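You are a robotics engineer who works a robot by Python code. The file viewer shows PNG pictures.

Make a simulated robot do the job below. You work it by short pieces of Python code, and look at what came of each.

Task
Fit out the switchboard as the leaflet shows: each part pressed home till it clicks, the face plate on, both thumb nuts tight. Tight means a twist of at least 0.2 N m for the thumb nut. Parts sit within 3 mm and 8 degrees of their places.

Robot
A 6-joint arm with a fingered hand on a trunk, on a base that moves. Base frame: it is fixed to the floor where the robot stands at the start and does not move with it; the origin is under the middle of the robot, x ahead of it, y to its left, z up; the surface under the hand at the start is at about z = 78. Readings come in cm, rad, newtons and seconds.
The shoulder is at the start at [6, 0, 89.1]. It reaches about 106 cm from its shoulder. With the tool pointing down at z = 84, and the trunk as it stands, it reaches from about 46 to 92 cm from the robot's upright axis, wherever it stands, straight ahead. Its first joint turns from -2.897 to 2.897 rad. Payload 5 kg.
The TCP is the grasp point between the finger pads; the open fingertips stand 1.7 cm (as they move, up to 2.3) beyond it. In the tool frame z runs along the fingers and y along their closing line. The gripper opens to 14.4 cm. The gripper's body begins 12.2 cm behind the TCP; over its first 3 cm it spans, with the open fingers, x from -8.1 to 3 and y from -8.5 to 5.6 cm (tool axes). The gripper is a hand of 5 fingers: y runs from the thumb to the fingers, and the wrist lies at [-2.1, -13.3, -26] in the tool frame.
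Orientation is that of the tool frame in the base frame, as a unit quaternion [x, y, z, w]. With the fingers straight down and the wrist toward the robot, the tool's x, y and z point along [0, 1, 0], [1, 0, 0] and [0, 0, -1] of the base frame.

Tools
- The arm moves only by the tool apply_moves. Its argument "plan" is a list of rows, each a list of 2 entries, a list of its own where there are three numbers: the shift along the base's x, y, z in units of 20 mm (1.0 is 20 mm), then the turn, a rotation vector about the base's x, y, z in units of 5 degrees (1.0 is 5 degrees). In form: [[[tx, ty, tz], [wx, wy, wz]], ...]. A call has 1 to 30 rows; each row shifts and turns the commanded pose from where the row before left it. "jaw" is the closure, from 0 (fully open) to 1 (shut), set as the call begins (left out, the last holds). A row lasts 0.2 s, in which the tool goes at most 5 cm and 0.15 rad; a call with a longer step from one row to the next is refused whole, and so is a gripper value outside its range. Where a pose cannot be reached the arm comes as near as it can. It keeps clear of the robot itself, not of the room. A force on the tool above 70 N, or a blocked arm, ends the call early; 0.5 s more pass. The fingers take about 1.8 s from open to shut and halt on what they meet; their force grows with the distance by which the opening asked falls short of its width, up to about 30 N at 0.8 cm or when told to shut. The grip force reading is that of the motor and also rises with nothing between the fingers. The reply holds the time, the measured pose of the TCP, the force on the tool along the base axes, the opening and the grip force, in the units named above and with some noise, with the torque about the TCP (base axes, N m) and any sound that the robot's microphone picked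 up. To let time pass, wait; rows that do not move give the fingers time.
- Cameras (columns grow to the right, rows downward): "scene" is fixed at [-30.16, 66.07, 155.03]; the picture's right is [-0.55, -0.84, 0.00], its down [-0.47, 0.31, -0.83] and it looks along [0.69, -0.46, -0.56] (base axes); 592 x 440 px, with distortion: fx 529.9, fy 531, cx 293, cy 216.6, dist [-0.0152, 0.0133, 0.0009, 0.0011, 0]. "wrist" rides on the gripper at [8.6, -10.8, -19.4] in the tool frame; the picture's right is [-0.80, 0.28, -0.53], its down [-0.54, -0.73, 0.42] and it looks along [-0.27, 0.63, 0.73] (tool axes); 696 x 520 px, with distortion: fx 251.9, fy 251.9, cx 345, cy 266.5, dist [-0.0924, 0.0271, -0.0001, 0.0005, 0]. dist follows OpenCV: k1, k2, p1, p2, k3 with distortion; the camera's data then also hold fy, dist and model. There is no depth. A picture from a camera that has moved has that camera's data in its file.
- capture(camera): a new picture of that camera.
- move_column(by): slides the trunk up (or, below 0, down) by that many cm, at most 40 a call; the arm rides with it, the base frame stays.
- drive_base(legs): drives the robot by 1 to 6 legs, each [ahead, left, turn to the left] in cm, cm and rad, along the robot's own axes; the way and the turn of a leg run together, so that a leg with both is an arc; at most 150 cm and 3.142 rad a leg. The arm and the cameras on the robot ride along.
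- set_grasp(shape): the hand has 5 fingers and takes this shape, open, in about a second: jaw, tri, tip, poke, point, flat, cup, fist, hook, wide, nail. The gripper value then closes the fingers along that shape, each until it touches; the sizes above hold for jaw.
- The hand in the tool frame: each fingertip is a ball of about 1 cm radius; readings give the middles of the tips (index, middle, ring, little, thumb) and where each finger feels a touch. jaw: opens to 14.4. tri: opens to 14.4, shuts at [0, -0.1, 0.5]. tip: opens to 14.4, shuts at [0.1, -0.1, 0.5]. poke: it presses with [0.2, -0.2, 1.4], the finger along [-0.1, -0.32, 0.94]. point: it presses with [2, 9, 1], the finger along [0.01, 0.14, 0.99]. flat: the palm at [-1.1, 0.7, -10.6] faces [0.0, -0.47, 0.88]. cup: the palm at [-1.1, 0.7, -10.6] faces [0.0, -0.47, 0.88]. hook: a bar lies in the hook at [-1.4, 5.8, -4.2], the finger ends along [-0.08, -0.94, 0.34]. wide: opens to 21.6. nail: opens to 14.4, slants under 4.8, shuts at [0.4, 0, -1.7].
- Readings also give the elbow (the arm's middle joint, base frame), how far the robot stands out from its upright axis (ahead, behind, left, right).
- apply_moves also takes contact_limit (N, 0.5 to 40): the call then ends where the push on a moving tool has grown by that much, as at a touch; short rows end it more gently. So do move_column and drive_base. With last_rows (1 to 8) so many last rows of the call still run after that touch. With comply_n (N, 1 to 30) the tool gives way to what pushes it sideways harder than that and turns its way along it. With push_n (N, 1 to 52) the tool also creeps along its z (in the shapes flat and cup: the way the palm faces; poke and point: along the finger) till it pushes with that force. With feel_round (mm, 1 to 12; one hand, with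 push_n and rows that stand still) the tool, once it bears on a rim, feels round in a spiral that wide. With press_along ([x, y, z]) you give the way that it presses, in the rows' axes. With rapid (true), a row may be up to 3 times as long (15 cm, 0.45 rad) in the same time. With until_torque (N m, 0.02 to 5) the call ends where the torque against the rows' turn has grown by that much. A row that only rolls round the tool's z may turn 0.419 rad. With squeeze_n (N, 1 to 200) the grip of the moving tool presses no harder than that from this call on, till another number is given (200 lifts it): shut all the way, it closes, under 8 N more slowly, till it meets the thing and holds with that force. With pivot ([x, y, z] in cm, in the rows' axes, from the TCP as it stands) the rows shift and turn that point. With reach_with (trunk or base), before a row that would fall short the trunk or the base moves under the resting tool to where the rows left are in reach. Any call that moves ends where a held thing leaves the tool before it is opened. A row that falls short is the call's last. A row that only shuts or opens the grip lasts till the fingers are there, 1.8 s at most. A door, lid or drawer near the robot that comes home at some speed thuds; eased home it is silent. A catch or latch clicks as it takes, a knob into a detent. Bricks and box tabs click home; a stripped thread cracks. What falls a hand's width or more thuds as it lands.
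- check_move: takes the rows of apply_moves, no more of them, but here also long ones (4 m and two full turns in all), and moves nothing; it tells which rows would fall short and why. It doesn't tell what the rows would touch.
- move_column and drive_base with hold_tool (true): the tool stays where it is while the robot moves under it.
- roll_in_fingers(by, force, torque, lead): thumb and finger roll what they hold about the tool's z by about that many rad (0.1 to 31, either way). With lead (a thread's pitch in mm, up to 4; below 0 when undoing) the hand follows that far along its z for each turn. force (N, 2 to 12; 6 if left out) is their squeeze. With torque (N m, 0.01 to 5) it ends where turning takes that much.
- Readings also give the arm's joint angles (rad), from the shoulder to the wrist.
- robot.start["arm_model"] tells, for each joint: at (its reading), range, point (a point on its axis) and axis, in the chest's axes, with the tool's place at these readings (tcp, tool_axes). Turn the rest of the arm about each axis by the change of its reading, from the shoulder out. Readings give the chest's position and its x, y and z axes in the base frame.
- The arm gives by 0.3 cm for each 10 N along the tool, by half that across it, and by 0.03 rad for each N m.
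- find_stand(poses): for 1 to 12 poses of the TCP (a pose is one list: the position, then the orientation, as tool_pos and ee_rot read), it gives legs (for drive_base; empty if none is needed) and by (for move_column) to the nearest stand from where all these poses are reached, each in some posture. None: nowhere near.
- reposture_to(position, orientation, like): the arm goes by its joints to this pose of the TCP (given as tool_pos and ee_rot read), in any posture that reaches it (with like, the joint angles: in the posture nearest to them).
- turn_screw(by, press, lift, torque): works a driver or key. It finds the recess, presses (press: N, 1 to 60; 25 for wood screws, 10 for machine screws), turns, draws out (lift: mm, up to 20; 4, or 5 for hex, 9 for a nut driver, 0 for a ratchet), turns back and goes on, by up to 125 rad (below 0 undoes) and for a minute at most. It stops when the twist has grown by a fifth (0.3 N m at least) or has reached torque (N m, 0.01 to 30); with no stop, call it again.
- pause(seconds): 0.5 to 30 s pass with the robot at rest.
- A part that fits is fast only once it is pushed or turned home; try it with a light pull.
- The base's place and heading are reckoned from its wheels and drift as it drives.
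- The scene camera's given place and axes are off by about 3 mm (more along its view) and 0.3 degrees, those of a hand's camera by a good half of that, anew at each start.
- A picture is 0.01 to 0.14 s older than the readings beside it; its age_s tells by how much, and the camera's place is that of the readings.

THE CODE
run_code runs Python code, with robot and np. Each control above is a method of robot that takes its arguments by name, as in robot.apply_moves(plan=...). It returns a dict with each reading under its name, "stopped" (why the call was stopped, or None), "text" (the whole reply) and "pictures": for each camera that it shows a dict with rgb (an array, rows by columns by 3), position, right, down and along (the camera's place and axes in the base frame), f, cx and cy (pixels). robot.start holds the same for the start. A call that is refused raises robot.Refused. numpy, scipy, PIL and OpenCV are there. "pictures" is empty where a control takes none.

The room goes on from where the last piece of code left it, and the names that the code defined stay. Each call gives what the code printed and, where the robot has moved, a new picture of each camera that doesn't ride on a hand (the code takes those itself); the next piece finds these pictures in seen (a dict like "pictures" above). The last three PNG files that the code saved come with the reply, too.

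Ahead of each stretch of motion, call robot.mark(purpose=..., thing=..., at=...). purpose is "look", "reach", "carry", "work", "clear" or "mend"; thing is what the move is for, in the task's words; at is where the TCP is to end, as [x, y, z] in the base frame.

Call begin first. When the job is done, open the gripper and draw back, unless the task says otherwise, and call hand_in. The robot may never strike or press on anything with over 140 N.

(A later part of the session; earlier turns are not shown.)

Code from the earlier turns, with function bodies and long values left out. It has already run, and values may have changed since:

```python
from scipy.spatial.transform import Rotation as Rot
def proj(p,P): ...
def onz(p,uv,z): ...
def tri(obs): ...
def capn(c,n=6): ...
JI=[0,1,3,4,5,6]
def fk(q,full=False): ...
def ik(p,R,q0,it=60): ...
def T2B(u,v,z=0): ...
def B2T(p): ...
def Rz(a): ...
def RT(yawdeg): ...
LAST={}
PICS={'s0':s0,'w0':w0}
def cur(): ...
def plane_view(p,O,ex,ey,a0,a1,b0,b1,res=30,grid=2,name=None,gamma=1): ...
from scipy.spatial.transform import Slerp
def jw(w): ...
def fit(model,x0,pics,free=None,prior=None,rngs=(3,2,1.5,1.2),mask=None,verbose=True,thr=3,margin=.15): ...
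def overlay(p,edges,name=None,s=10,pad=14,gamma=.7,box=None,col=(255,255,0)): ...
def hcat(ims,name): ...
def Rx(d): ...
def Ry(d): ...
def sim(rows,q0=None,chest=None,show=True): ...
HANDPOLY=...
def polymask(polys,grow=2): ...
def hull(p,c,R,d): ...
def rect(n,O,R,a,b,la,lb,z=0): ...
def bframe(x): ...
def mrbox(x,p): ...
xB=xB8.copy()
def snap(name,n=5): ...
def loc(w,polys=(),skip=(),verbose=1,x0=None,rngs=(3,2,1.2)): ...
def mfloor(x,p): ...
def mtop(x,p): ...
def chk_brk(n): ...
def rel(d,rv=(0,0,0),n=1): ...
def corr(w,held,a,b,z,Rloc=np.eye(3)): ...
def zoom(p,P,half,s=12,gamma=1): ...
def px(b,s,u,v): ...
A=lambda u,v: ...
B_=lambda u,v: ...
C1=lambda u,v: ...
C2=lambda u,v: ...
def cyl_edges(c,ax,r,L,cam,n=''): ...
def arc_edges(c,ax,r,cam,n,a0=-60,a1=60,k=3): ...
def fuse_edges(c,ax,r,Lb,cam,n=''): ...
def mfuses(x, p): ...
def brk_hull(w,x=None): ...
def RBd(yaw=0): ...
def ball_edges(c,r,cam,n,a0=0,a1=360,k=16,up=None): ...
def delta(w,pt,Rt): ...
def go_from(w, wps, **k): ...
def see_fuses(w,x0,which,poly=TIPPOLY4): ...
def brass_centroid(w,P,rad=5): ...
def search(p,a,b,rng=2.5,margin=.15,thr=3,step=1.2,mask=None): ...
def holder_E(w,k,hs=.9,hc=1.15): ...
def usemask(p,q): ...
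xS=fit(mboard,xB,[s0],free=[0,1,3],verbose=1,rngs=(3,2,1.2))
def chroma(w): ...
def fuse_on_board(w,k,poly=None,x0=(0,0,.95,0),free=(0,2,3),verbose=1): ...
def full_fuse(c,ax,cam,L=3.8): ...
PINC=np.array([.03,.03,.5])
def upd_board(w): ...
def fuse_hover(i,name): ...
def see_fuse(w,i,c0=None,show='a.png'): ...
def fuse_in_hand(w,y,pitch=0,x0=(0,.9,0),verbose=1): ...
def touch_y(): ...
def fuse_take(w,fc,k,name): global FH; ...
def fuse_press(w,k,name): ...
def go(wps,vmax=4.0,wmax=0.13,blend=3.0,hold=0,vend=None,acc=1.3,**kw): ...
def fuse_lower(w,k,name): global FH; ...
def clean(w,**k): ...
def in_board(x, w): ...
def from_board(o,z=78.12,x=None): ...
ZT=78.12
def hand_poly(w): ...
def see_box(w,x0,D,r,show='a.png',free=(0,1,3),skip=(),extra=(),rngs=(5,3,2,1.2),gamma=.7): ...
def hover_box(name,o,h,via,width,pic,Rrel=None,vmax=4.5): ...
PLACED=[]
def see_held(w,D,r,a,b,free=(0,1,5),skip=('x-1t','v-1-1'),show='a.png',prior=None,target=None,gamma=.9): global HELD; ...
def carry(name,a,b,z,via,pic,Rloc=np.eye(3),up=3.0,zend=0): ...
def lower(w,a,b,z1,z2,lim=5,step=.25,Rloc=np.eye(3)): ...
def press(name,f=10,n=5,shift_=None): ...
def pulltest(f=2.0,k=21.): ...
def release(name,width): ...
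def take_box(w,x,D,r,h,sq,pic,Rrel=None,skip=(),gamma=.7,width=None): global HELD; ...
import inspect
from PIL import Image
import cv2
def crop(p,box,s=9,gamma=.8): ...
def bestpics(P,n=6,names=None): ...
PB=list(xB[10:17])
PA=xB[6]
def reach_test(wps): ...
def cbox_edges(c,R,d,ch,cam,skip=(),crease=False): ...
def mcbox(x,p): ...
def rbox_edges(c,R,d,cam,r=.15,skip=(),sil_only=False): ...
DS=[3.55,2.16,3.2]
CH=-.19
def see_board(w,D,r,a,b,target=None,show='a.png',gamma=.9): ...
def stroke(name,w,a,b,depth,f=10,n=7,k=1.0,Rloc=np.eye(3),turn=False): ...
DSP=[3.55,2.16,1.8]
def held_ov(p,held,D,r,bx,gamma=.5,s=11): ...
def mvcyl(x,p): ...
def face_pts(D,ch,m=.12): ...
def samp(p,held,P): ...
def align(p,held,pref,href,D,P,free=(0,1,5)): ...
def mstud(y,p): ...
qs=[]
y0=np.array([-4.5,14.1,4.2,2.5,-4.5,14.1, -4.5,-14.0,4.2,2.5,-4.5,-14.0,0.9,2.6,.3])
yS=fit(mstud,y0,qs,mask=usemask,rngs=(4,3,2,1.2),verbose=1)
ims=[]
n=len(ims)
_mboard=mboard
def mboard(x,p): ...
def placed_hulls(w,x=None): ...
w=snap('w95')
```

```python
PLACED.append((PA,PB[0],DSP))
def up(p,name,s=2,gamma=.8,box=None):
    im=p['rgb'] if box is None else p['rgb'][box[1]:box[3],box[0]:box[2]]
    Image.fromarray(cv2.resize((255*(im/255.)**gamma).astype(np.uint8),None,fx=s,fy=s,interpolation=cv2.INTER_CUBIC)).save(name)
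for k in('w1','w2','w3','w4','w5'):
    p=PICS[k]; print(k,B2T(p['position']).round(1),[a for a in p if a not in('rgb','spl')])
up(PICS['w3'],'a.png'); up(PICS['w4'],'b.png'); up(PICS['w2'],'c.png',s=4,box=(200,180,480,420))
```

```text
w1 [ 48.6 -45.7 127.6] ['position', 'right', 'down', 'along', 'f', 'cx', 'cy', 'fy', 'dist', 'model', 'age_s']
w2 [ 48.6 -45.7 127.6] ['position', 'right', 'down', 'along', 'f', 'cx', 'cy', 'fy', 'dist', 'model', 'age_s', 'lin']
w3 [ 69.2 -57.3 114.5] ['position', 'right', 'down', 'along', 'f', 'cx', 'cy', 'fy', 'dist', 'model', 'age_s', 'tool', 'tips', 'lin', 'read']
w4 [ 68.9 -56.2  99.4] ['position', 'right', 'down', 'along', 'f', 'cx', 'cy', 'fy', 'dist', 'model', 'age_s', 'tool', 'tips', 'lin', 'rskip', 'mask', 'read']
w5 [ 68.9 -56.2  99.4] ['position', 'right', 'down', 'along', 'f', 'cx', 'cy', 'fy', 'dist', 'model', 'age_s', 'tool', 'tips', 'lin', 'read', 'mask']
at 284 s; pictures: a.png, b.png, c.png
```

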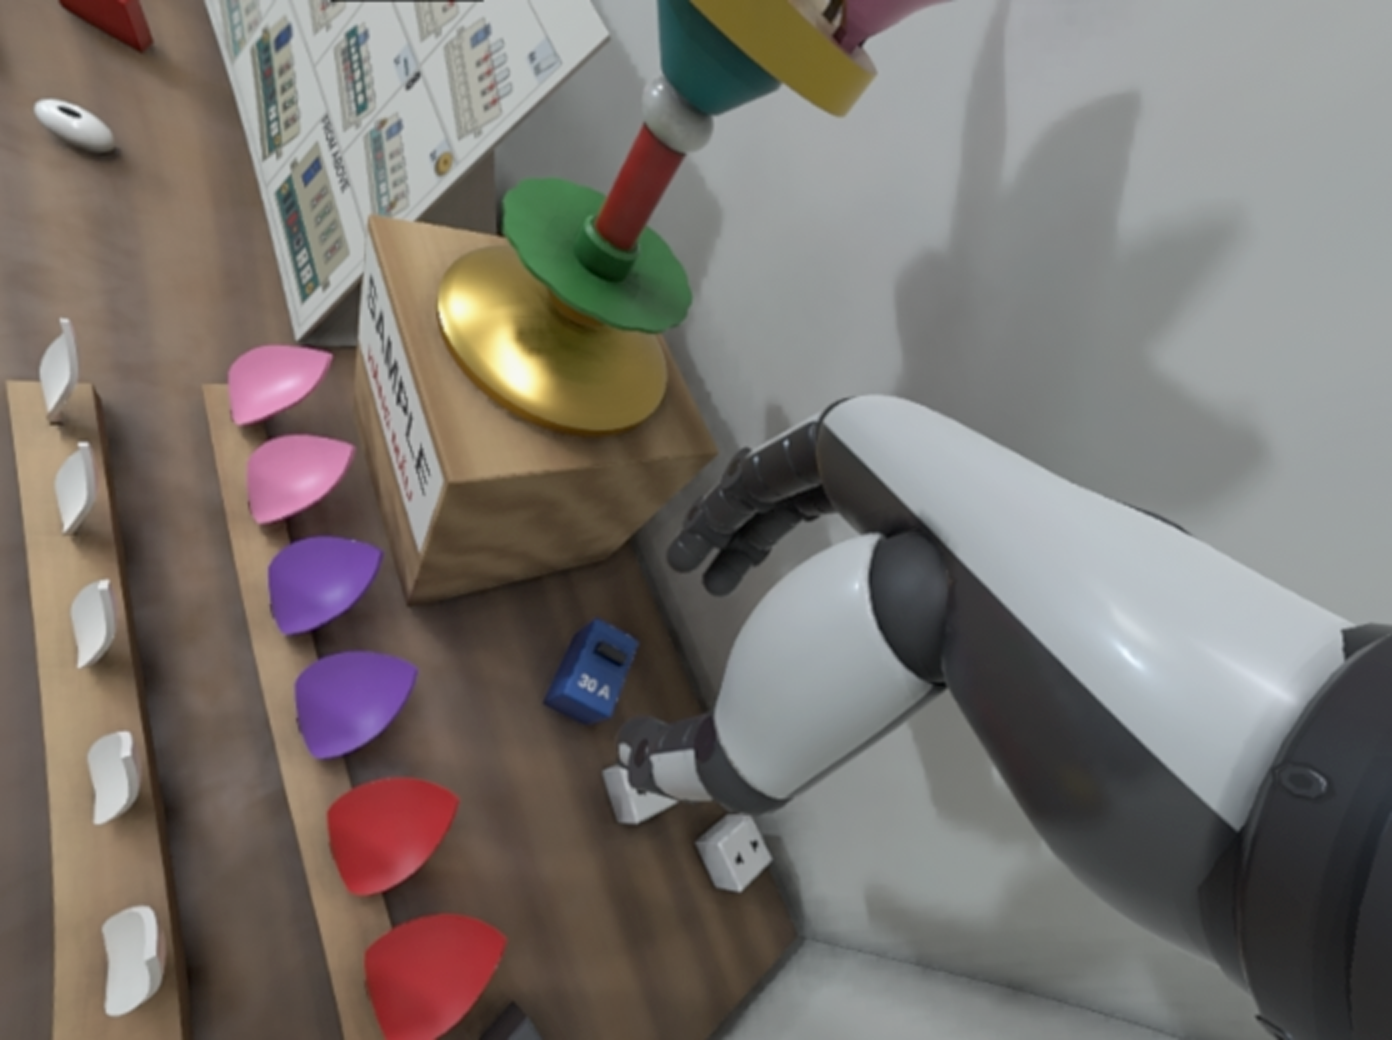

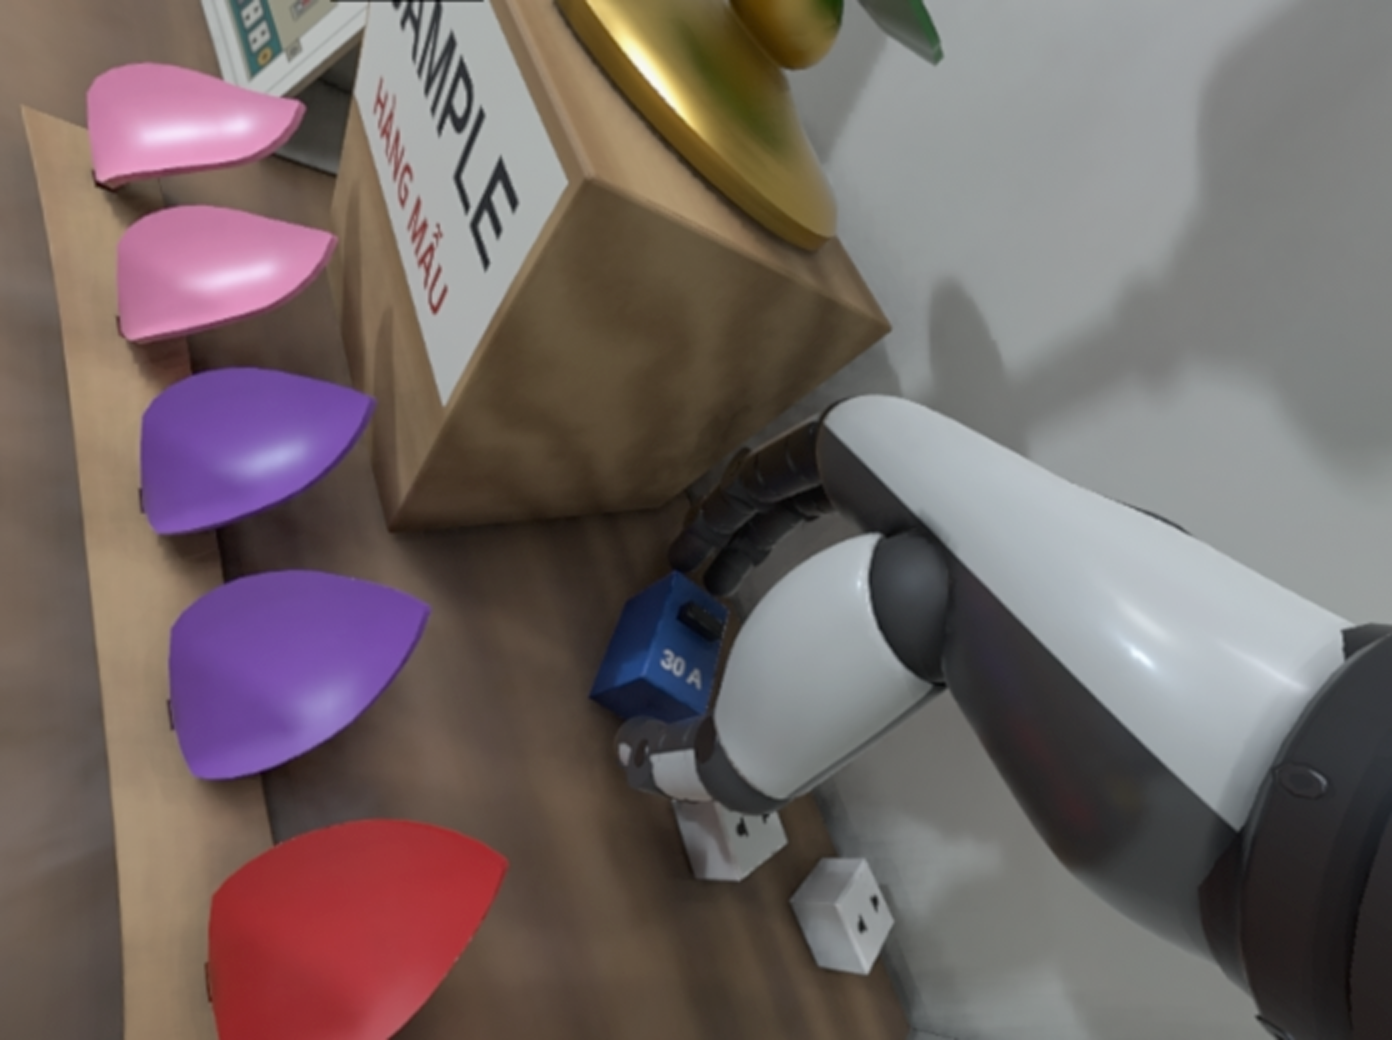

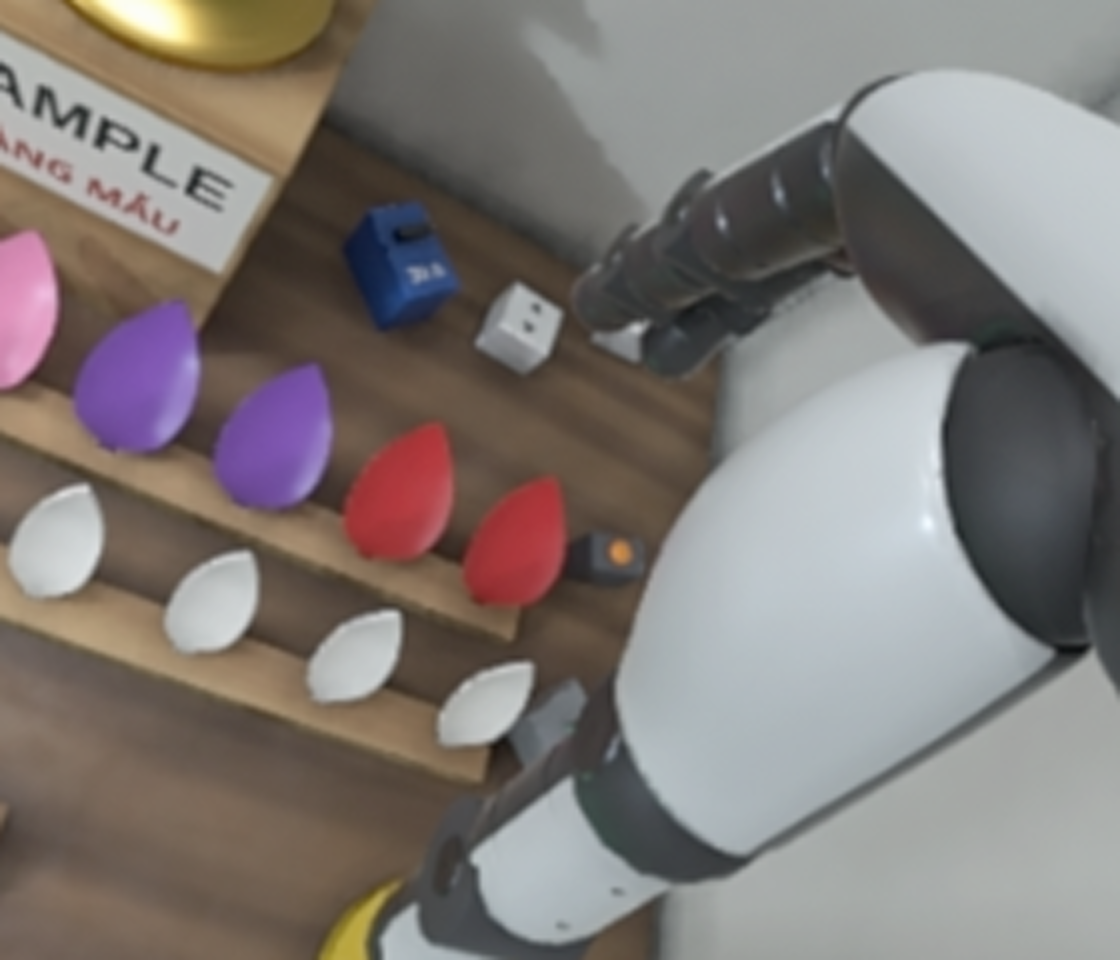

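```python
DQ=[3.55,3.55,3.2]
def fitmany(x0,names,D,r=CH,masks={},yaws=(0,),rngs=(5,3,2,1.2),free=(0,1,3),s=8,gamma=.6):
    ims=[];out=[]
    for k in names:
        q=clean(PICS[k]); polys=([HANDPOLY] if 'tips' not in q else hand_poly(q)) if k[0]=='w' else []
        q['mask']=polymask(polys+[np.array(m,float) for m in masks.get(k,[])]+[np.array([(0,0),(1,0),(0,1.)])],1)
        xx=fit(mrbox,np.r_[x0[:4],D,r],[q],free=free,mask=usemask,rngs=rngs,verbose=1); out.append(xx)
        ims.append(overlay(q,mrbox(xx,q),s=s,gamma=gamma,pad=12))
    return out,ims
o1,i1=fitmany([89.7,-71,ZT,-2],['w3','w4','w75','w74'],DQ)
o2,i2=fitmany([85.7,-63.8,ZT,-2],['w2','w4'],DQ)
hcat(i1+i2,'a.png')
hcat([zoom(PICS['w91'],T2B(62.8,-71,80),(70,70),5,.7)[0],zoom(PICS['w92'],T2B(62.8,-71,80),(70,70),5,.7)[0]],'b.png')
S=capn('scene',8); PICS['s1']=S
hcat([zoom(PICS['w2'],T2B(73.6,-72.6,80),(22,22),14,.6)[0],zoom(PICS['w75'],T2B(73.6,-72.6,80),(22,22),14,.6)[0],zoom(PICS['s0'],T2B(70,-72,80),(30,22),14,.6)[0]],'c.png')
```

```text
fit [90.783, -71.619, 78.12, 3.107, 3.55, 3.55, 3.2, -0.19] rms 0.19 med 0.16 n 66
fit [90.711, -71.692, 78.12, 3.436, 3.55, 3.55, 3.2, -0.19] rms 0.26 med 0.20 n 96
fit [90.553, -71.114, 78.12, 4.264, 3.55, 3.55, 3.2, -0.19] rms 0.26 med 0.11 n 36
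fit [90.168, -71.036, 78.12, 5.935, 3.55, 3.55, 3.2, -0.19] rms 0.24 med 0.14 n 35
fit [85.966, -63.961, 78.12, -4.526, 3.55, 3.55, 3.2, -0.19] rms 0.20 med 0.11 n 28
fit [85.753, -64.175, 78.12, -4.961, 3.55, 3.55, 3.2, -0.19] rms 0.12 med 0.07 n 65
at 284 s; pictures: b.png
```

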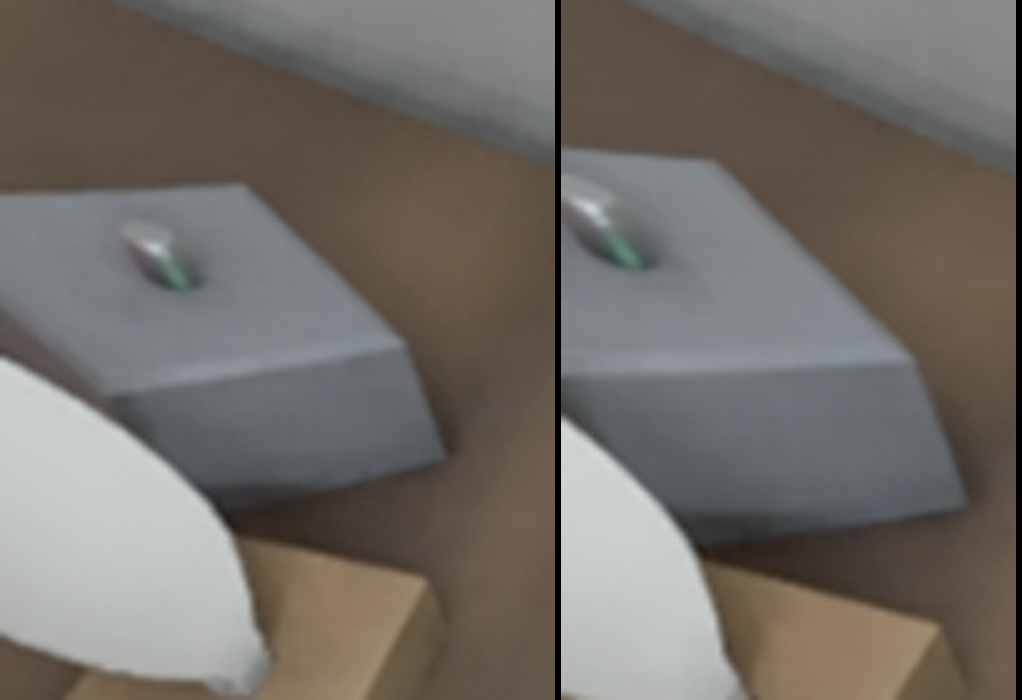

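View /workdir/runs/start0/a.png

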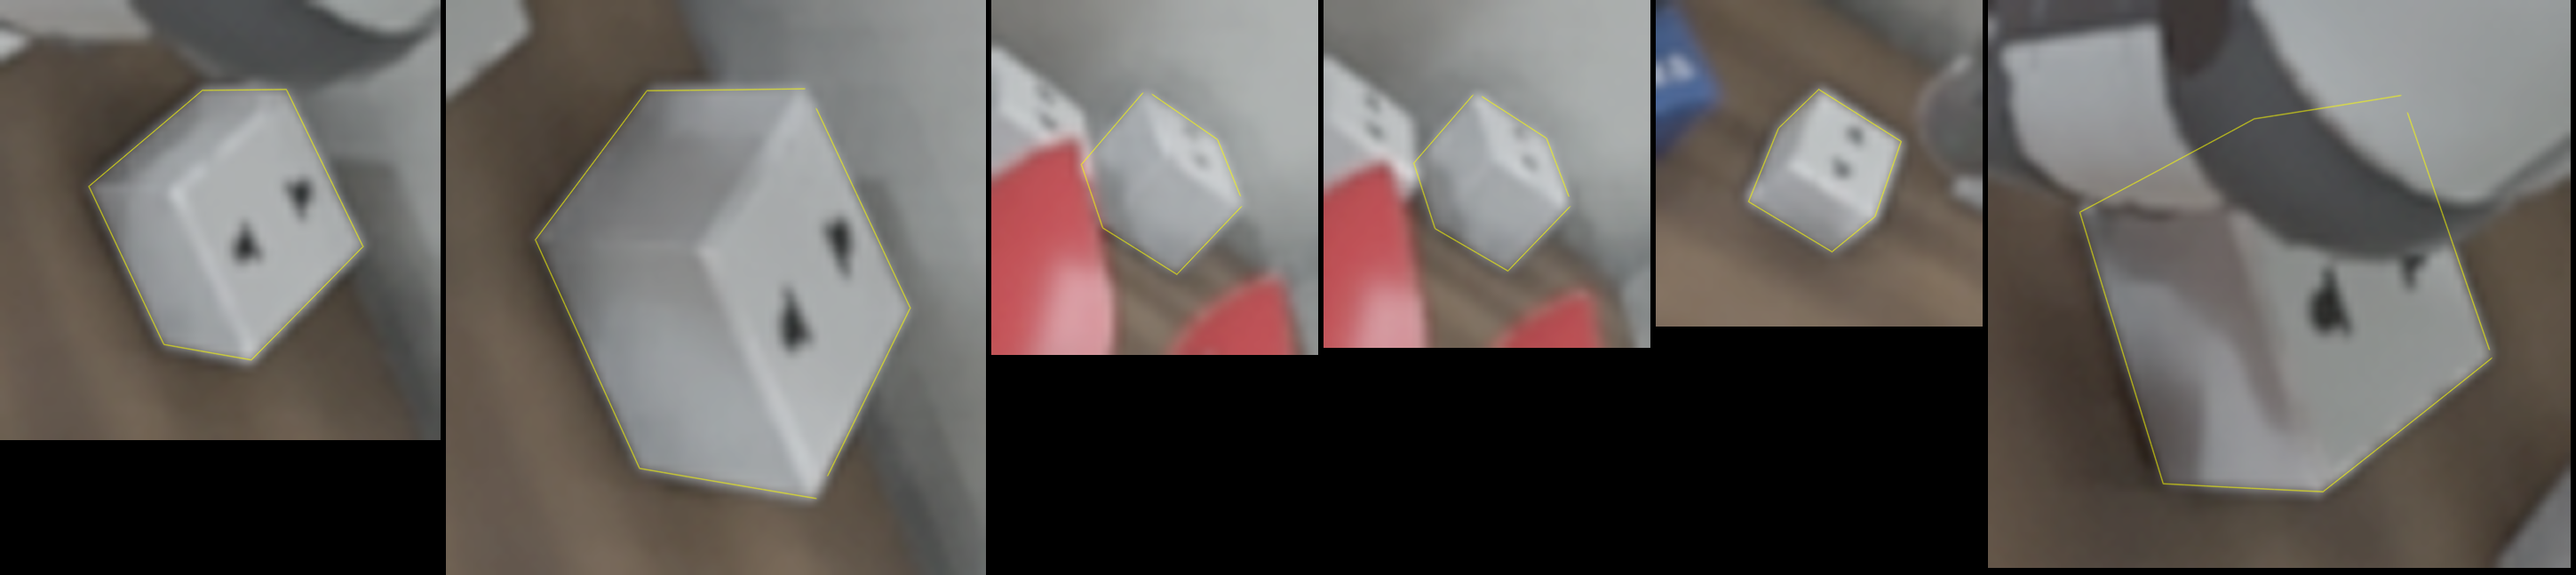

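View /workdir/runs/start0/c.png

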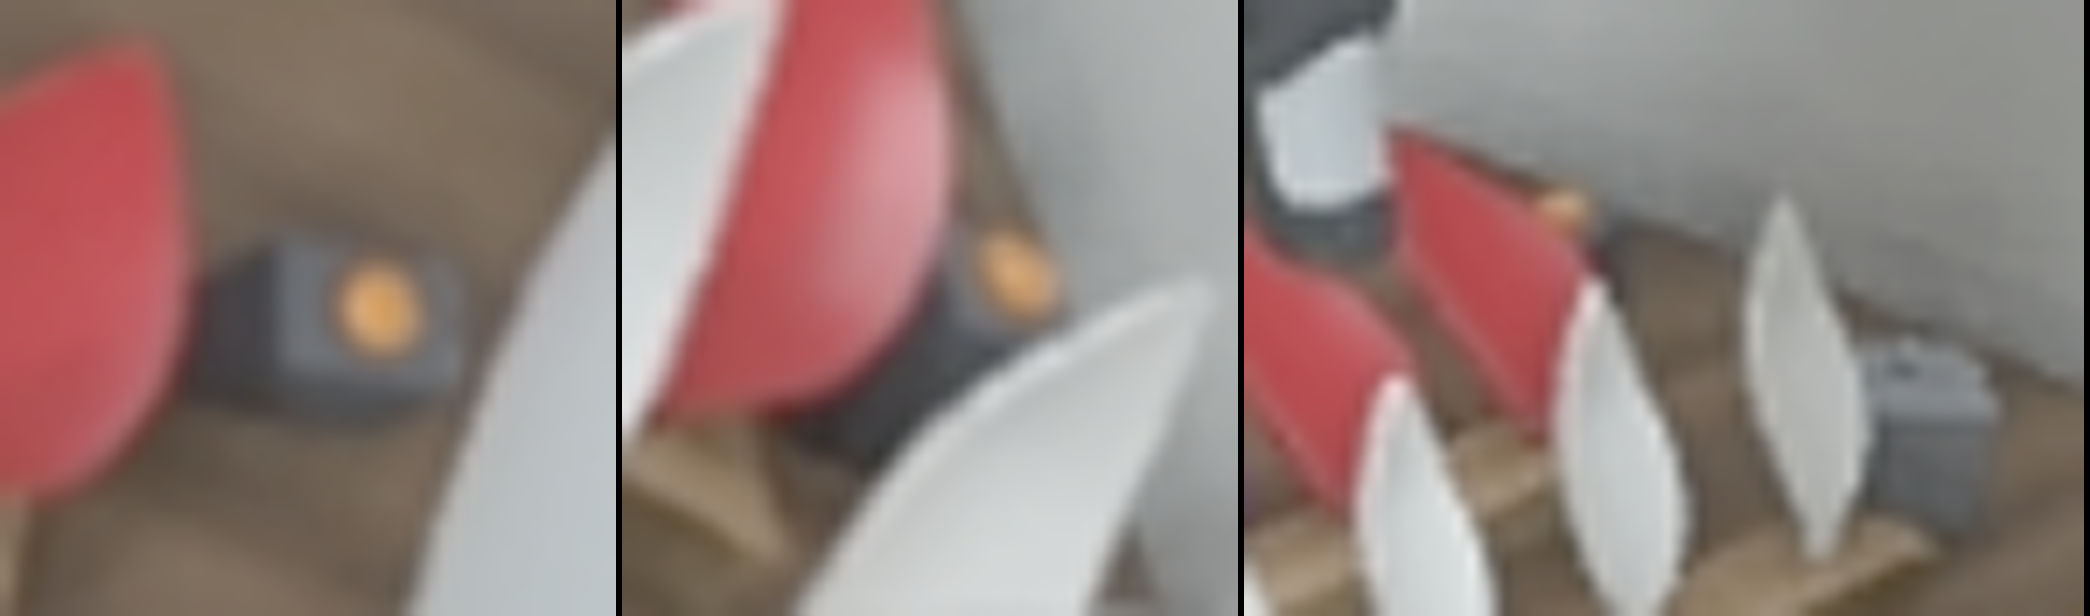

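```python
def px(k,P,half,s,uv,off=0):
    b=zoom(PICS[k],P,half,1)[1]; return np.array([b[0]+(uv[0]-off+.5)/s-.5,b[1]+(uv[1]+.5)/s-.5])
Pl=T2B(73.6,-72.6,80)
for uv in[(280,228),(460,250),(462,395),(272,385)]: print('lamp corner',B2T(onz(PICS['w2'],px('w2',Pl,(22,22),14,uv),81.2)[0]))
ol,il=fitmany([73.7,-72.6,ZT,-62],['w2'],DS,s=14)
# dimmer corners in w91
Pd=T2B(62.8,-71,80)
for uv,z in[((245,184),81.13),((405,345),81.13),((108,402),81.13),((447,458),ZT),((180,280),81.32)]: print('dim',B2T(onz(PICS['w91'],px('w91',Pd,(70,70),5,uv),z)[0]))
for uv,z in[((425,578),79.3),((443,625),ZT),((240,538),79.3)]: print('rack',B2T(onz(PICS['w91'],px('w91',Pd,(70,70),5,uv),z)[0]))
# table's right edge / wall
for uv in[(0,160),(250,265),(500,343),(668,400)]: print('edge',B2T(onz(PICS['w91'],np.array(uv)/2,ZT)[0]))
for uv in[(0,143),(250,243),(500,322),(660,375)]: print('wall?',B2T(onz(PICS['w91'],np.array(uv)/2,ZT)[0]))
for uv in[(640,545),(720,715),(803,940),(718,1038)]: print('back',B2T(onz(PICS['w3'],np.array(uv)/2,ZT)[0]))
# petal tips
X,e=tri([(PICS['w2'],px('w2',Pl,(22,22),14,(150,35))),(PICS['w3'],np.array([507,938])/2),(PICS['w75'],np.array([330+498/5,80+305/5])),(PICS['s0'],px('s0',T2B(70,-72,80),(30,22),14,(1392,125),1244))]); print('red tip',B2T(X),e)
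X,e=tri([(PICS['w2'],np.array([200+533/4,180+662/4])),(PICS['w75'],np.array([330+609/5,80+471/5])),(PICS['s0'],px('s0',T2B(70,-72,80),(30,22),14,(1785,195),1244))]); print('white tip',B2T(X),e)
hcat(il,'a.png')
```

```text
lamp corner [ 74.29 -70.92  81.2 ]
lamp corner [ 75.35 -74.41  81.2 ]
lamp corner [ 72.86 -74.9   81.2 ]
lamp corner [ 71.63 -71.32  81.2 ]
fit [73.468, -72.807, 78.12, -80.492, 3.55, 2.16, 3.2, -0.19] rms 0.41 med 0.23 n 22
dim [ 63.05 -73.92  81.13]
dim [ 60.35 -71.49  81.13]
dim [ 62.65 -68.69  81.13]
dim [ 60.41 -71.59  78.12]
dim [ 62.8  -71.28  81.32]
rack [ 59.36 -68.02  79.3 ]
rack [ 59.29 -67.86  78.12]
rack [ 61.62 -67.98  79.3 ]
edge [ 68.59 -80.17  78.12]
edge [ 59.81 -79.4   78.12]
edge [ 45.71 -80.    78.12]
edge [ 32.31 -80.24  78.12]
wall? [ 68.93 -81.23  78.12]
wall? [ 60.3  -81.1   78.12]
wall? [ 45.95 -82.02  78.12]
wall? [ 32.92 -82.74  78.12]
back [ 95.13 -46.36  78.12]
back [ 95.83 -62.79  78.12]
back [ 94.44 -81.24  78.12]
back [ 84.89 -81.31  78.12]
red tip [ 73.99 -65.85  85.4 ] [[0.0, 0.2], [1.8, -1.9], [0.1, -1.0], [0.8, 0.5]]
white tip [ 63.66 -66.15  87.  ] [[-0.0, -0.9], [0.7, -0.7], [0.5, 0.7]]
at 284 s; pictures: a.png
```

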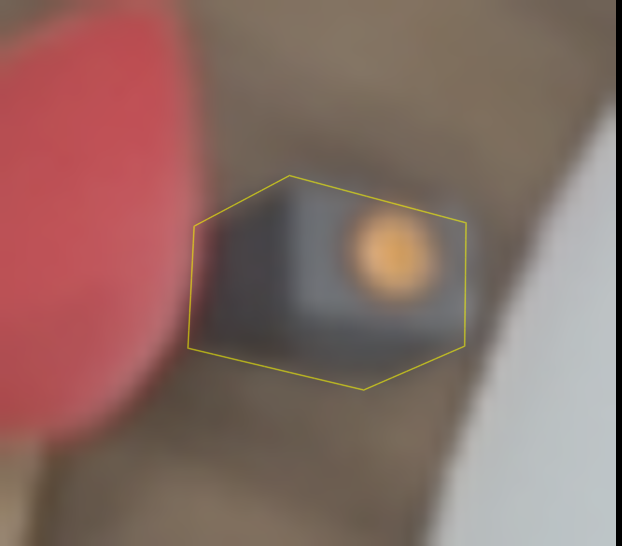

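```python
import glob,json
sc=sorted(glob.glob('pics/*_scene.png')); print(sc[-36:])
ims=[]
for f in sc[-36:]:
    im=np.array(Image.open(f).convert('RGB'))[150:440:2,60:400:2].copy(); cv2.putText(im,f[5:8],(2,14),0,.5,(255,255,0),1); ims.append(im)
Image.fromarray(np.vstack([np.hstack(ims[i:i+9]) for i in range(0,36,9)])).save('a.png')
```

```text
['pics/676_scene.png', 'pics/679_scene.png', 'pics/687_scene.png', 'pics/702_scene.png', 'pics/709_scene.png', 'pics/716_scene.png', 'pics/721_scene.png', 'pics/730_scene.png', 'pics/738_scene.png', 'pics/747_scene.png', 'pics/754_scene.png', 'pics/761_scene.png', 'pics/770_scene.png', 'pics/785_scene.png', 'pics/798_scene.png', 'pics/805_scene.png', 'pics/812_scene.png', 'pics/813_scene.png', 'pics/814_scene.png', 'pics/815_scene.png', 'pics/816_scene.png', 'pics/817_scene.png', 'pics/818_scene.png', 'pics/827_scene.png', 'pics/835_scene.png', 'pics/843_scene.png', 'pics/850_scene.png', 'pics/857_scene.png', 'pics/858_scene.png', 'pics/859_scene.png', 'pics/860_scene.png', 'pics/861_scene.png', 'pics/862_scene.png', 'pics/863_scene.png', 'pics/864_scene.png', 'pics/865_scene.png']
at 284 s; pictures: a.png
```

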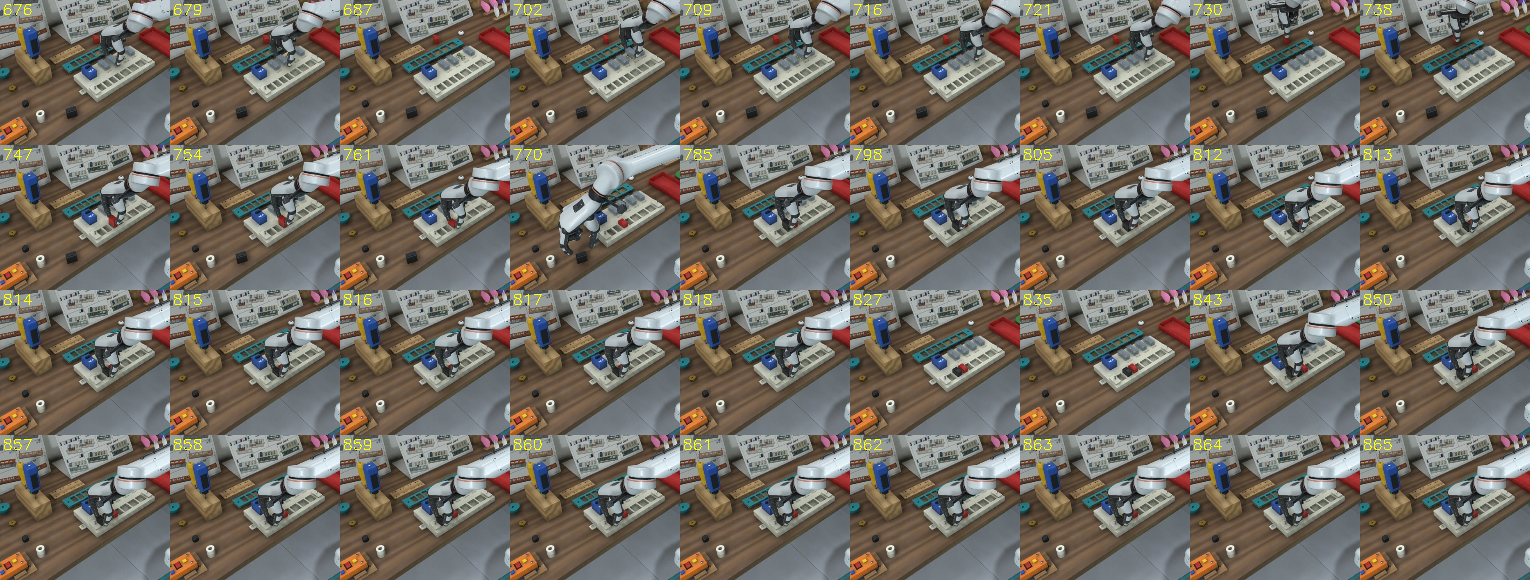

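```python
def scene_file(n):
    q={k:v for k,v in PICS['s1'].items() if k not in('spl','lin','mask')}; q['rgb']=np.array(Image.open('pics/%d_scene.png'%n).convert('RGB')); return q
s7=scene_file(770); p,R=PICS['w84']['tool']
print('view dir in tool',R.T@(p-s7['position'])/np.linalg.norm(p-s7['position'])); print(PICS['w84']['tips'])
print('scene offset', xS[:4], xB[:4])
off=bframe(xS)[0]-bframe(xB)[0]
i1=plane_view(s7,p+off,R[:,1],R[:,2],-16,12,-24,5,res=36,grid=2,gamma=.7)
tp=PICS['w84']['tips']
for t in tp[[0,4]]: cv2.circle(i1,(int((t[1]+16)*36),int((t[2]+24)*36)),36,(255,0,0),1)
Image.fromarray(i1).save('a.png')
```

```text
view dir in tool [-0.67 -0.09  0.74]
[[-0.04  3.66  0.58]
 [-1.18 -0.55 -6.67]
 [-3.52 -1.08 -7.77]
 [-5.23 -1.22 -8.76]
 [-0.05 -3.67  0.38]]
scene offset [43.34 14.55 80.32  0.22] [43.11 14.53 80.24  0.09]
at 284 s; pictures: a.png
```

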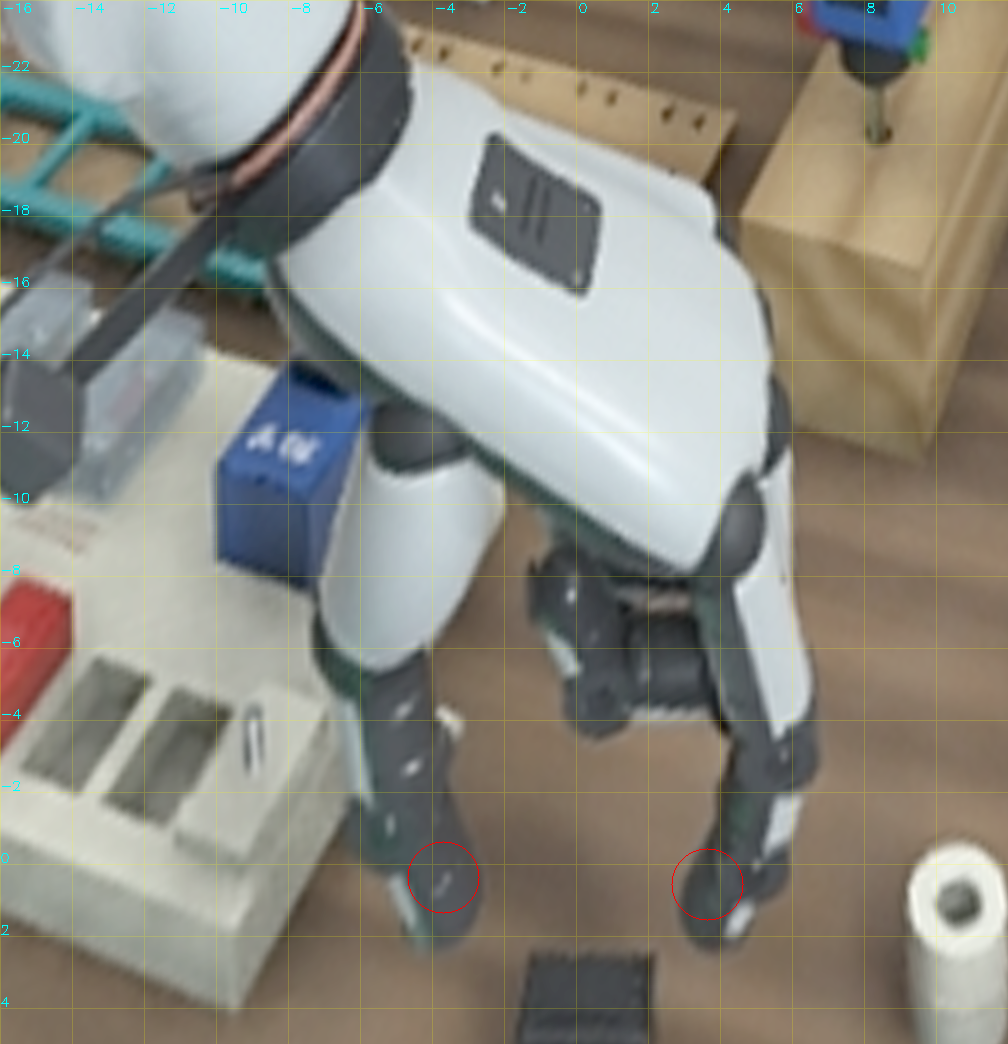

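```python
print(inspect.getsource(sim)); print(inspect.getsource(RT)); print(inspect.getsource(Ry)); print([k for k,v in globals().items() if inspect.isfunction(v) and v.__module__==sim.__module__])
def lean(yaw,deg): # top of the hand leans toward tool +x by deg
    return RT(yaw)@Ry(-deg)
for nm,Rr in(('+',lean(0,20)),): print(B2T(Rr@[0,0,-1]))
def pose(u,v,z,R): return np.r_[T2B(u,v,z)-R@PINC,Rot.from_matrix(R).as_quat()].tolist()
POSES=dict(lamp=pose(73.5,-72.8,80.9,lean(12,18)),sd=pose(64,-17,80.9,lean(12,18)),rg=pose(64,-17,80.9,RT(-78)),p3=pose(38.6,16.6,81.7,RT(0)),so1=pose(90.5,-71.4,80.9,lean(-87,-25)),p5=pose(38.6,8.5,81.7,lean(90,-25)),so2=pose(85.8,-64,80.9,RT(-5)),p6=pose(38.6,4.1,81.7,RT(0)),dim=pose(62.8,-71.3,80.9,lean(-130.5,6)),p4=pose(38.6,12.9,81.7,RT(0)),so1h=pose(86,-68,93,lean(-87,-25)))
r=robot.find_stand(poses=list(POSES.values())); print(r['text']); print(LAST['robot x, y, heading'],LAST['joint angles'],LAST['trunk travel left (down, up)'])
```

```text
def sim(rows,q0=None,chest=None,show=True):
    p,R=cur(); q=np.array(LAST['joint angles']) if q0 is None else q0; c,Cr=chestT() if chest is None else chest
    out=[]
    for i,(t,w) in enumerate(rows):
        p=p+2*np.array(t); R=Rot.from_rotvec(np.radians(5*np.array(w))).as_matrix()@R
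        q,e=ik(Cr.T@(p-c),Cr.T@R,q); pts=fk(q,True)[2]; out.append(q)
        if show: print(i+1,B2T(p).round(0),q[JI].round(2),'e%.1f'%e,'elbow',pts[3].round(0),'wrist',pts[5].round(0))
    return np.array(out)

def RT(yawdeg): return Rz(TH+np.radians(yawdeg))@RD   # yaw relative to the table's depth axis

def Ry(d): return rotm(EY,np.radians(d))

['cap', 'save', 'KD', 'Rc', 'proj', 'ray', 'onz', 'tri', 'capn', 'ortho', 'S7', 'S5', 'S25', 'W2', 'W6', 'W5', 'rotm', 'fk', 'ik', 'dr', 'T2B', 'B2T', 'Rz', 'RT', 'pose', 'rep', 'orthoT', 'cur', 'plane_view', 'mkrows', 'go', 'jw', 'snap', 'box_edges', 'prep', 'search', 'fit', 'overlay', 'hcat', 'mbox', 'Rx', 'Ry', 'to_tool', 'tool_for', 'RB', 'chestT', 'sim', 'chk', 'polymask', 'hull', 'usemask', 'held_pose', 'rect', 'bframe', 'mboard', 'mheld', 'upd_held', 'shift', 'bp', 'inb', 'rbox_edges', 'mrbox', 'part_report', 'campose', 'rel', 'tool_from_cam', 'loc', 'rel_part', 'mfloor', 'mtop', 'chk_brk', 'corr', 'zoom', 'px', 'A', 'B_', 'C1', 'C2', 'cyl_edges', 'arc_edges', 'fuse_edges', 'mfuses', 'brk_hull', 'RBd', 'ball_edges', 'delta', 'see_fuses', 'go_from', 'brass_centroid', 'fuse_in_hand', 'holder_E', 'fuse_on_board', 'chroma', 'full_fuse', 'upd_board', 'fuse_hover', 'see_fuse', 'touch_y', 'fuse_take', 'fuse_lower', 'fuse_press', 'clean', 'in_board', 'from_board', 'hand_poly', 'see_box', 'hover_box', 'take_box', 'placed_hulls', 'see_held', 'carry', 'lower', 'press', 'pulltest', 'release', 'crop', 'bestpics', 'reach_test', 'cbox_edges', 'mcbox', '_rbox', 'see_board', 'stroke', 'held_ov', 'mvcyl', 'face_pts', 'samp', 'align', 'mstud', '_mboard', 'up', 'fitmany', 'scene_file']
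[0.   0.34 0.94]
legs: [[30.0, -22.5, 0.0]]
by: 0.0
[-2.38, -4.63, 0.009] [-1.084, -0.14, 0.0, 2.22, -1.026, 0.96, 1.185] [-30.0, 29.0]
at 284 s; pictures: scene
```

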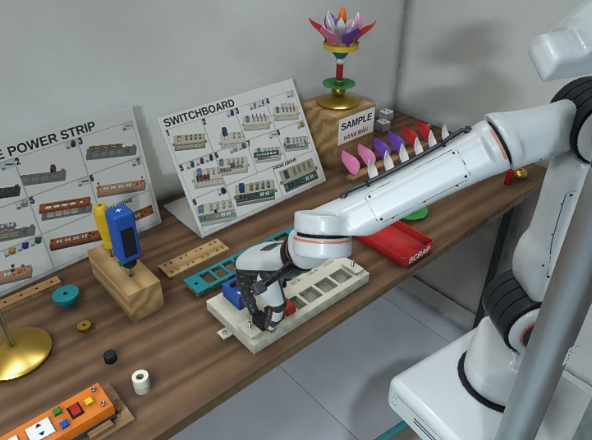

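```python
def P_(u,v,z,R): return (T2B(u,v,z)-R@PINC,R)
RL=lean(12,18); RS1=lean(-87,-25); RP5=lean(90,-25); RDM=lean(-130.5,6)
SEQ=[('lampH',P_(73.5,-72.3,90,RL)),('lamp',P_(73.5,-72.8,80.9,RL)),('',P_(73,-70,93,RL)),('',P_(66,-45,94,RL)),('sd',P_(64,-17,80.9,RL)),('rg',P_(64,-17,80.9,RT(-78))),('',P_(55,5,90,RT(-30))),('p3',P_(38.6,16.6,81.7,RT(0))),
 ('',P_(58,-8,92,RT(-20))),('',P_(68,-45,96,lean(-50,-10))),('so1H',P_(84,-68,92,RS1)),('so1',P_(90.5,-71.4,80.9,RS1)),('',P_(84,-68,92,RS1)),('',P_(66,-45,96,lean(-30,-25))),('',P_(56,-10,94,lean(40,-25))),('p5',P_(38.6,8.5,81.7,RP5)),
 ('',P_(58,-10,93,RT(40))),('',P_(70,-50,95,RT(0))),('so2',P_(85.8,-64,80.9,RT(-5))),('',P_(70,-50,95,RT(0))),('',P_(58,-12,93,RT(0))),('p6',P_(38.6,4.1,81.7,RT(0))),('',P_(58,-15,93,RT(-40))),('',P_(60,-50,95,RT(-100))),('dim',P_(62.8,-71.3,80.9,RDM)),('',P_(60,-50,95,RT(-100))),('',P_(58,-12,93,RT(-40))),('p4',P_(38.6,12.9,81.7,RT(0)))]
def simstand(u,v,dz=0,head=0,seq=None,verbose=True,q0=None):
    c=T2B(u,v,89.2+dz); Cr=Rz(head); q=np.array([-.6,.2,0,1.6,-.6,1.1,.5]) if q0 is None else q0; prev=None; worst=0
    for nm,(p,R) in (SEQ if seq is None else seq):
        steps=[(p,R)] if prev is None else [(prev[0]+(p-prev[0])*t,Slerp([0,1],Rot.from_matrix([prev[1],R]))(t).as_matrix()) for t in np.linspace(0,1,9)[1:]]
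        em=0; m5=9; mx4=0
        for pp,RR in steps:
            q,e=ik(Cr.T@(pp-c),Cr.T@RR,q); em=max(em,e); m5=min(m5,abs(q[5])); mx4=max(mx4,q[3])
        prev=(p,R); pts=fk(q,True)[2]
        if verbose: print('%-6s'%nm,q[JI].round(2),'e%.1f'%em,'min|q6| %.2f maxq4 %.2f'%(m5,mx4),'elbow',B2T(c+Cr@pts[3]).round(0),'wrist',B2T(c+Cr@pts[5]).round(0))
print(B2T(np.array([12.96,-34.3,0])))
simstand(9,-37)
```

```text
[  8.43 -35.68   0.  ]
lampH  [ 0.49  0.28  1.54  0.22  0.83 -1.39] e0.0 min|q6| 0.83 maxq4 1.54 elbow [ 26. -46. 122.] wrist [ 59. -69. 116.]
lamp   [ 0.49  0.35  1.67  0.42  0.62 -1.51] e0.0 min|q6| 0.62 maxq4 1.67 elbow [ 28. -47. 121.] wrist [ 59. -70. 107.]
       [ 0.46  0.22  1.55  0.16  0.87 -1.33] e0.0 min|q6| 0.65 maxq4 1.66 elbow [ 24. -44. 123.] wrist [ 59. -67. 119.]
       [-0.02 -0.22  2.   -0.27  0.76 -0.58] e0.0 min|q6| 0.75 maxq4 2.00 elbow [ 11. -37. 125.] wrist [ 52. -42. 120.]
sd     [-0.73  0.03  2.08 -1.04  0.78  0.67] e0.0 min|q6| 0.70 maxq4 2.13 elbow [ 19. -35. 124.] wrist [ 50. -14. 107.]
rg     [-0.78  0.37  1.63 -1.13  1.78  1.61] e0.0 min|q6| 0.91 maxq4 2.04 elbow [ 28. -28. 121.] wrist [ 59.  -4. 107.]
       [-1.18  0.3   1.5  -1.16  1.67  1.21] e0.0 min|q6| 1.67 maxq4 1.63 elbow [ 22. -26. 122.] wrist [ 42.  10. 117.]
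p3     [-1.5   0.3   1.7  -1.09  1.32  1.33] e0.0 min|q6| 1.32 maxq4 1.70 elbow [ 18. -24. 122.] wrist [ 25.  14. 108.]
       [-0.96 -0.02  1.84 -1.04  1.34  1.02] e0.0 min|q6| 1.32 maxq4 1.86 elbow [ 17. -35. 125.] wrist [ 45.  -5. 119.]
       [-0.1  -0.16  1.9  -0.75  1.04  0.83] e0.0 min|q6| 1.04 maxq4 1.98 elbow [ 13. -38. 125.] wrist [ 54. -39. 122.]
so1H   [ 0.18  0.39  1.4  -0.9   0.97  1.42] e0.0 min|q6| 0.93 maxq4 1.87 elbow [ 31. -43. 120.] wrist [ 70. -55. 115.]
so1    [ 0.2   0.68  1.24 -0.94  0.84  1.55] e0.0 min|q6| 0.84 maxq4 1.39 elbow [ 39. -46. 114.] wrist [ 77. -59. 104.]
       [ 0.18  0.39  1.4  -0.9   0.97  1.42] e0.0 min|q6| 0.85 maxq4 1.40 elbow [ 31. -43. 120.] wrist [ 70. -55. 115.]
       [ 0.22 -0.27  2.07  0.19  0.76 -0.09] e0.0 min|q6| 0.63 maxq4 2.07 elbow [  9. -36. 124.] wrist [ 48. -50. 119.]
       [-0.36 -0.11  1.97  0.47  1.13 -0.98] e0.0 min|q6| 0.81 maxq4 2.12 elbow [ 15. -38. 125.] wrist [ 54. -29. 117.]
p5     [-0.86  0.24  1.87  0.55  1.23 -1.51] e0.0 min|q6| 1.14 maxq4 2.00 elbow [ 24. -30. 123.] wrist [ 52.  -5. 105.]
       [-0.6  -0.18  1.97 -0.02  0.84 -0.56] e0.0 min|q6| 0.84 maxq4 1.99 elbow [ 13. -39. 125.] wrist [ 49. -20. 120.]
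       [ 0.2  -0.02  1.77  0.03  0.93 -0.71] e0.0 min|q6| 0.86 maxq4 2.00 elbow [ 18. -39. 125.] wrist [ 57. -52. 122.]
so2    [ 0.31  0.6   1.28  0.14  0.79 -0.76] e0.0 min|q6| 0.78 maxq4 1.73 elbow [ 36. -48. 116.] wrist [ 72. -65. 107.]
       [ 0.2  -0.02  1.77  0.03  0.93 -0.71] e0.0 min|q6| 0.78 maxq4 1.77 elbow [ 18. -39. 125.] wrist [ 57. -52. 122.]
       [-0.8  -0.19  1.98 -0.78  1.03  0.63] e0.0 min|q6| 0.86 maxq4 2.03 elbow [ 13. -40. 125.] wrist [ 45. -14. 120.]
p6     [-1.45 -0.02  2.1  -1.08  1.2   1.38] e0.0 min|q6| 1.05 maxq4 2.12 elbow [ 16. -35. 125.] wrist [ 25.   2. 108.]
       [-0.89 -0.04  1.84 -1.13  1.58  1.15] e0.0 min|q6| 1.25 maxq4 2.09 elbow [ 17. -36. 125.] wrist [ 46.  -8. 120.]
       [-0.16  0.01  1.73 -1.24  1.89  1.23] e0.0 min|q6| 1.63 maxq4 1.88 elbow [ 19. -38. 125.] wrist [ 60. -36. 122.]
dim    [ 0.27  0.55  1.36 -1.19  1.89  1.35] e0.0 min|q6| 1.83 maxq4 1.72 elbow [ 35. -46. 117.] wrist [ 72. -62. 107.]
       [-0.16  0.01  1.73 -1.24  1.89  1.23] e0.0 min|q6| 1.83 maxq4 1.73 elbow [ 19. -38. 125.] wrist [ 60. -36. 122.]
       [-0.93  0.02  1.77 -1.15  1.62  1.16] e0.0 min|q6| 1.62 maxq4 1.86 elbow [ 18. -35. 125.] wrist [ 46.  -5. 120.]
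p4     [-1.49  0.21  1.82 -1.08  1.28  1.35] e0.0 min|q6| 1.28 maxq4 1.88 elbow [ 17. -27. 123.] wrist [ 25.  11. 108.]
at 284 s; pictures: none, as the robot has not moved
```

```python
release('black switch',4.5)
p,R=cur()
robot.mark(purpose='reach',thing='lamp',at=(T2B(73.5,-72.8,80.9)-RL@PINC).tolist())
go([(p+[0,0,4.5],R),(T2B(42,24,92),R)],vmax=4,jaw=jw(3.9))
w=snap('w96'); loc(w,placed_hulls(w)); upd_board(w)
x_,y_,h_=LAST['robot x, y, heading']; print(x_,y_,h_)
def mplaced(z,p,items):
    O,R=bframe(p['xB']); E=[]
    for i,(a,b,D) in enumerate(items): E+=[(str(i)+n,e0,e1) for n,e0,e1 in cbox_edges(O+R@[a,b,0],R,[D[0],D[1],z[i]],.19,p['position']) if n[-1] in'mt']
    return E
overlay(w,mplaced([1.8]*3,w,PLACED[-3:]),'a.png',s=10,gamma=.6)
```

```text
t284.6 B [34.77 30.11 82.29] T [38.36 25.38 82.29] F [-0.7, 0.3, 0.8] M [0.04, -0.01, 0.01] w 4.23 g 0.0 | mean force: [-0.25, 0.35, 0.87] ; joints allow a turn about the tool's z of: [3.142, -0.524]
t286.0 B [38.57 29.17 92.  ] T [42.01 23.96 92.  ] F [0.0, 0.7, -0.5] M [-0.01, 0.03, -0.03] w 4.08 g 0.1 | joints allow a turn about the tool's z of: [1.92, -2.618]
board seen [43.104, 14.616, 80.397, 0.079]
-2.38 -4.63 0.009
at 286 s; pictures: scene, a.png
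```

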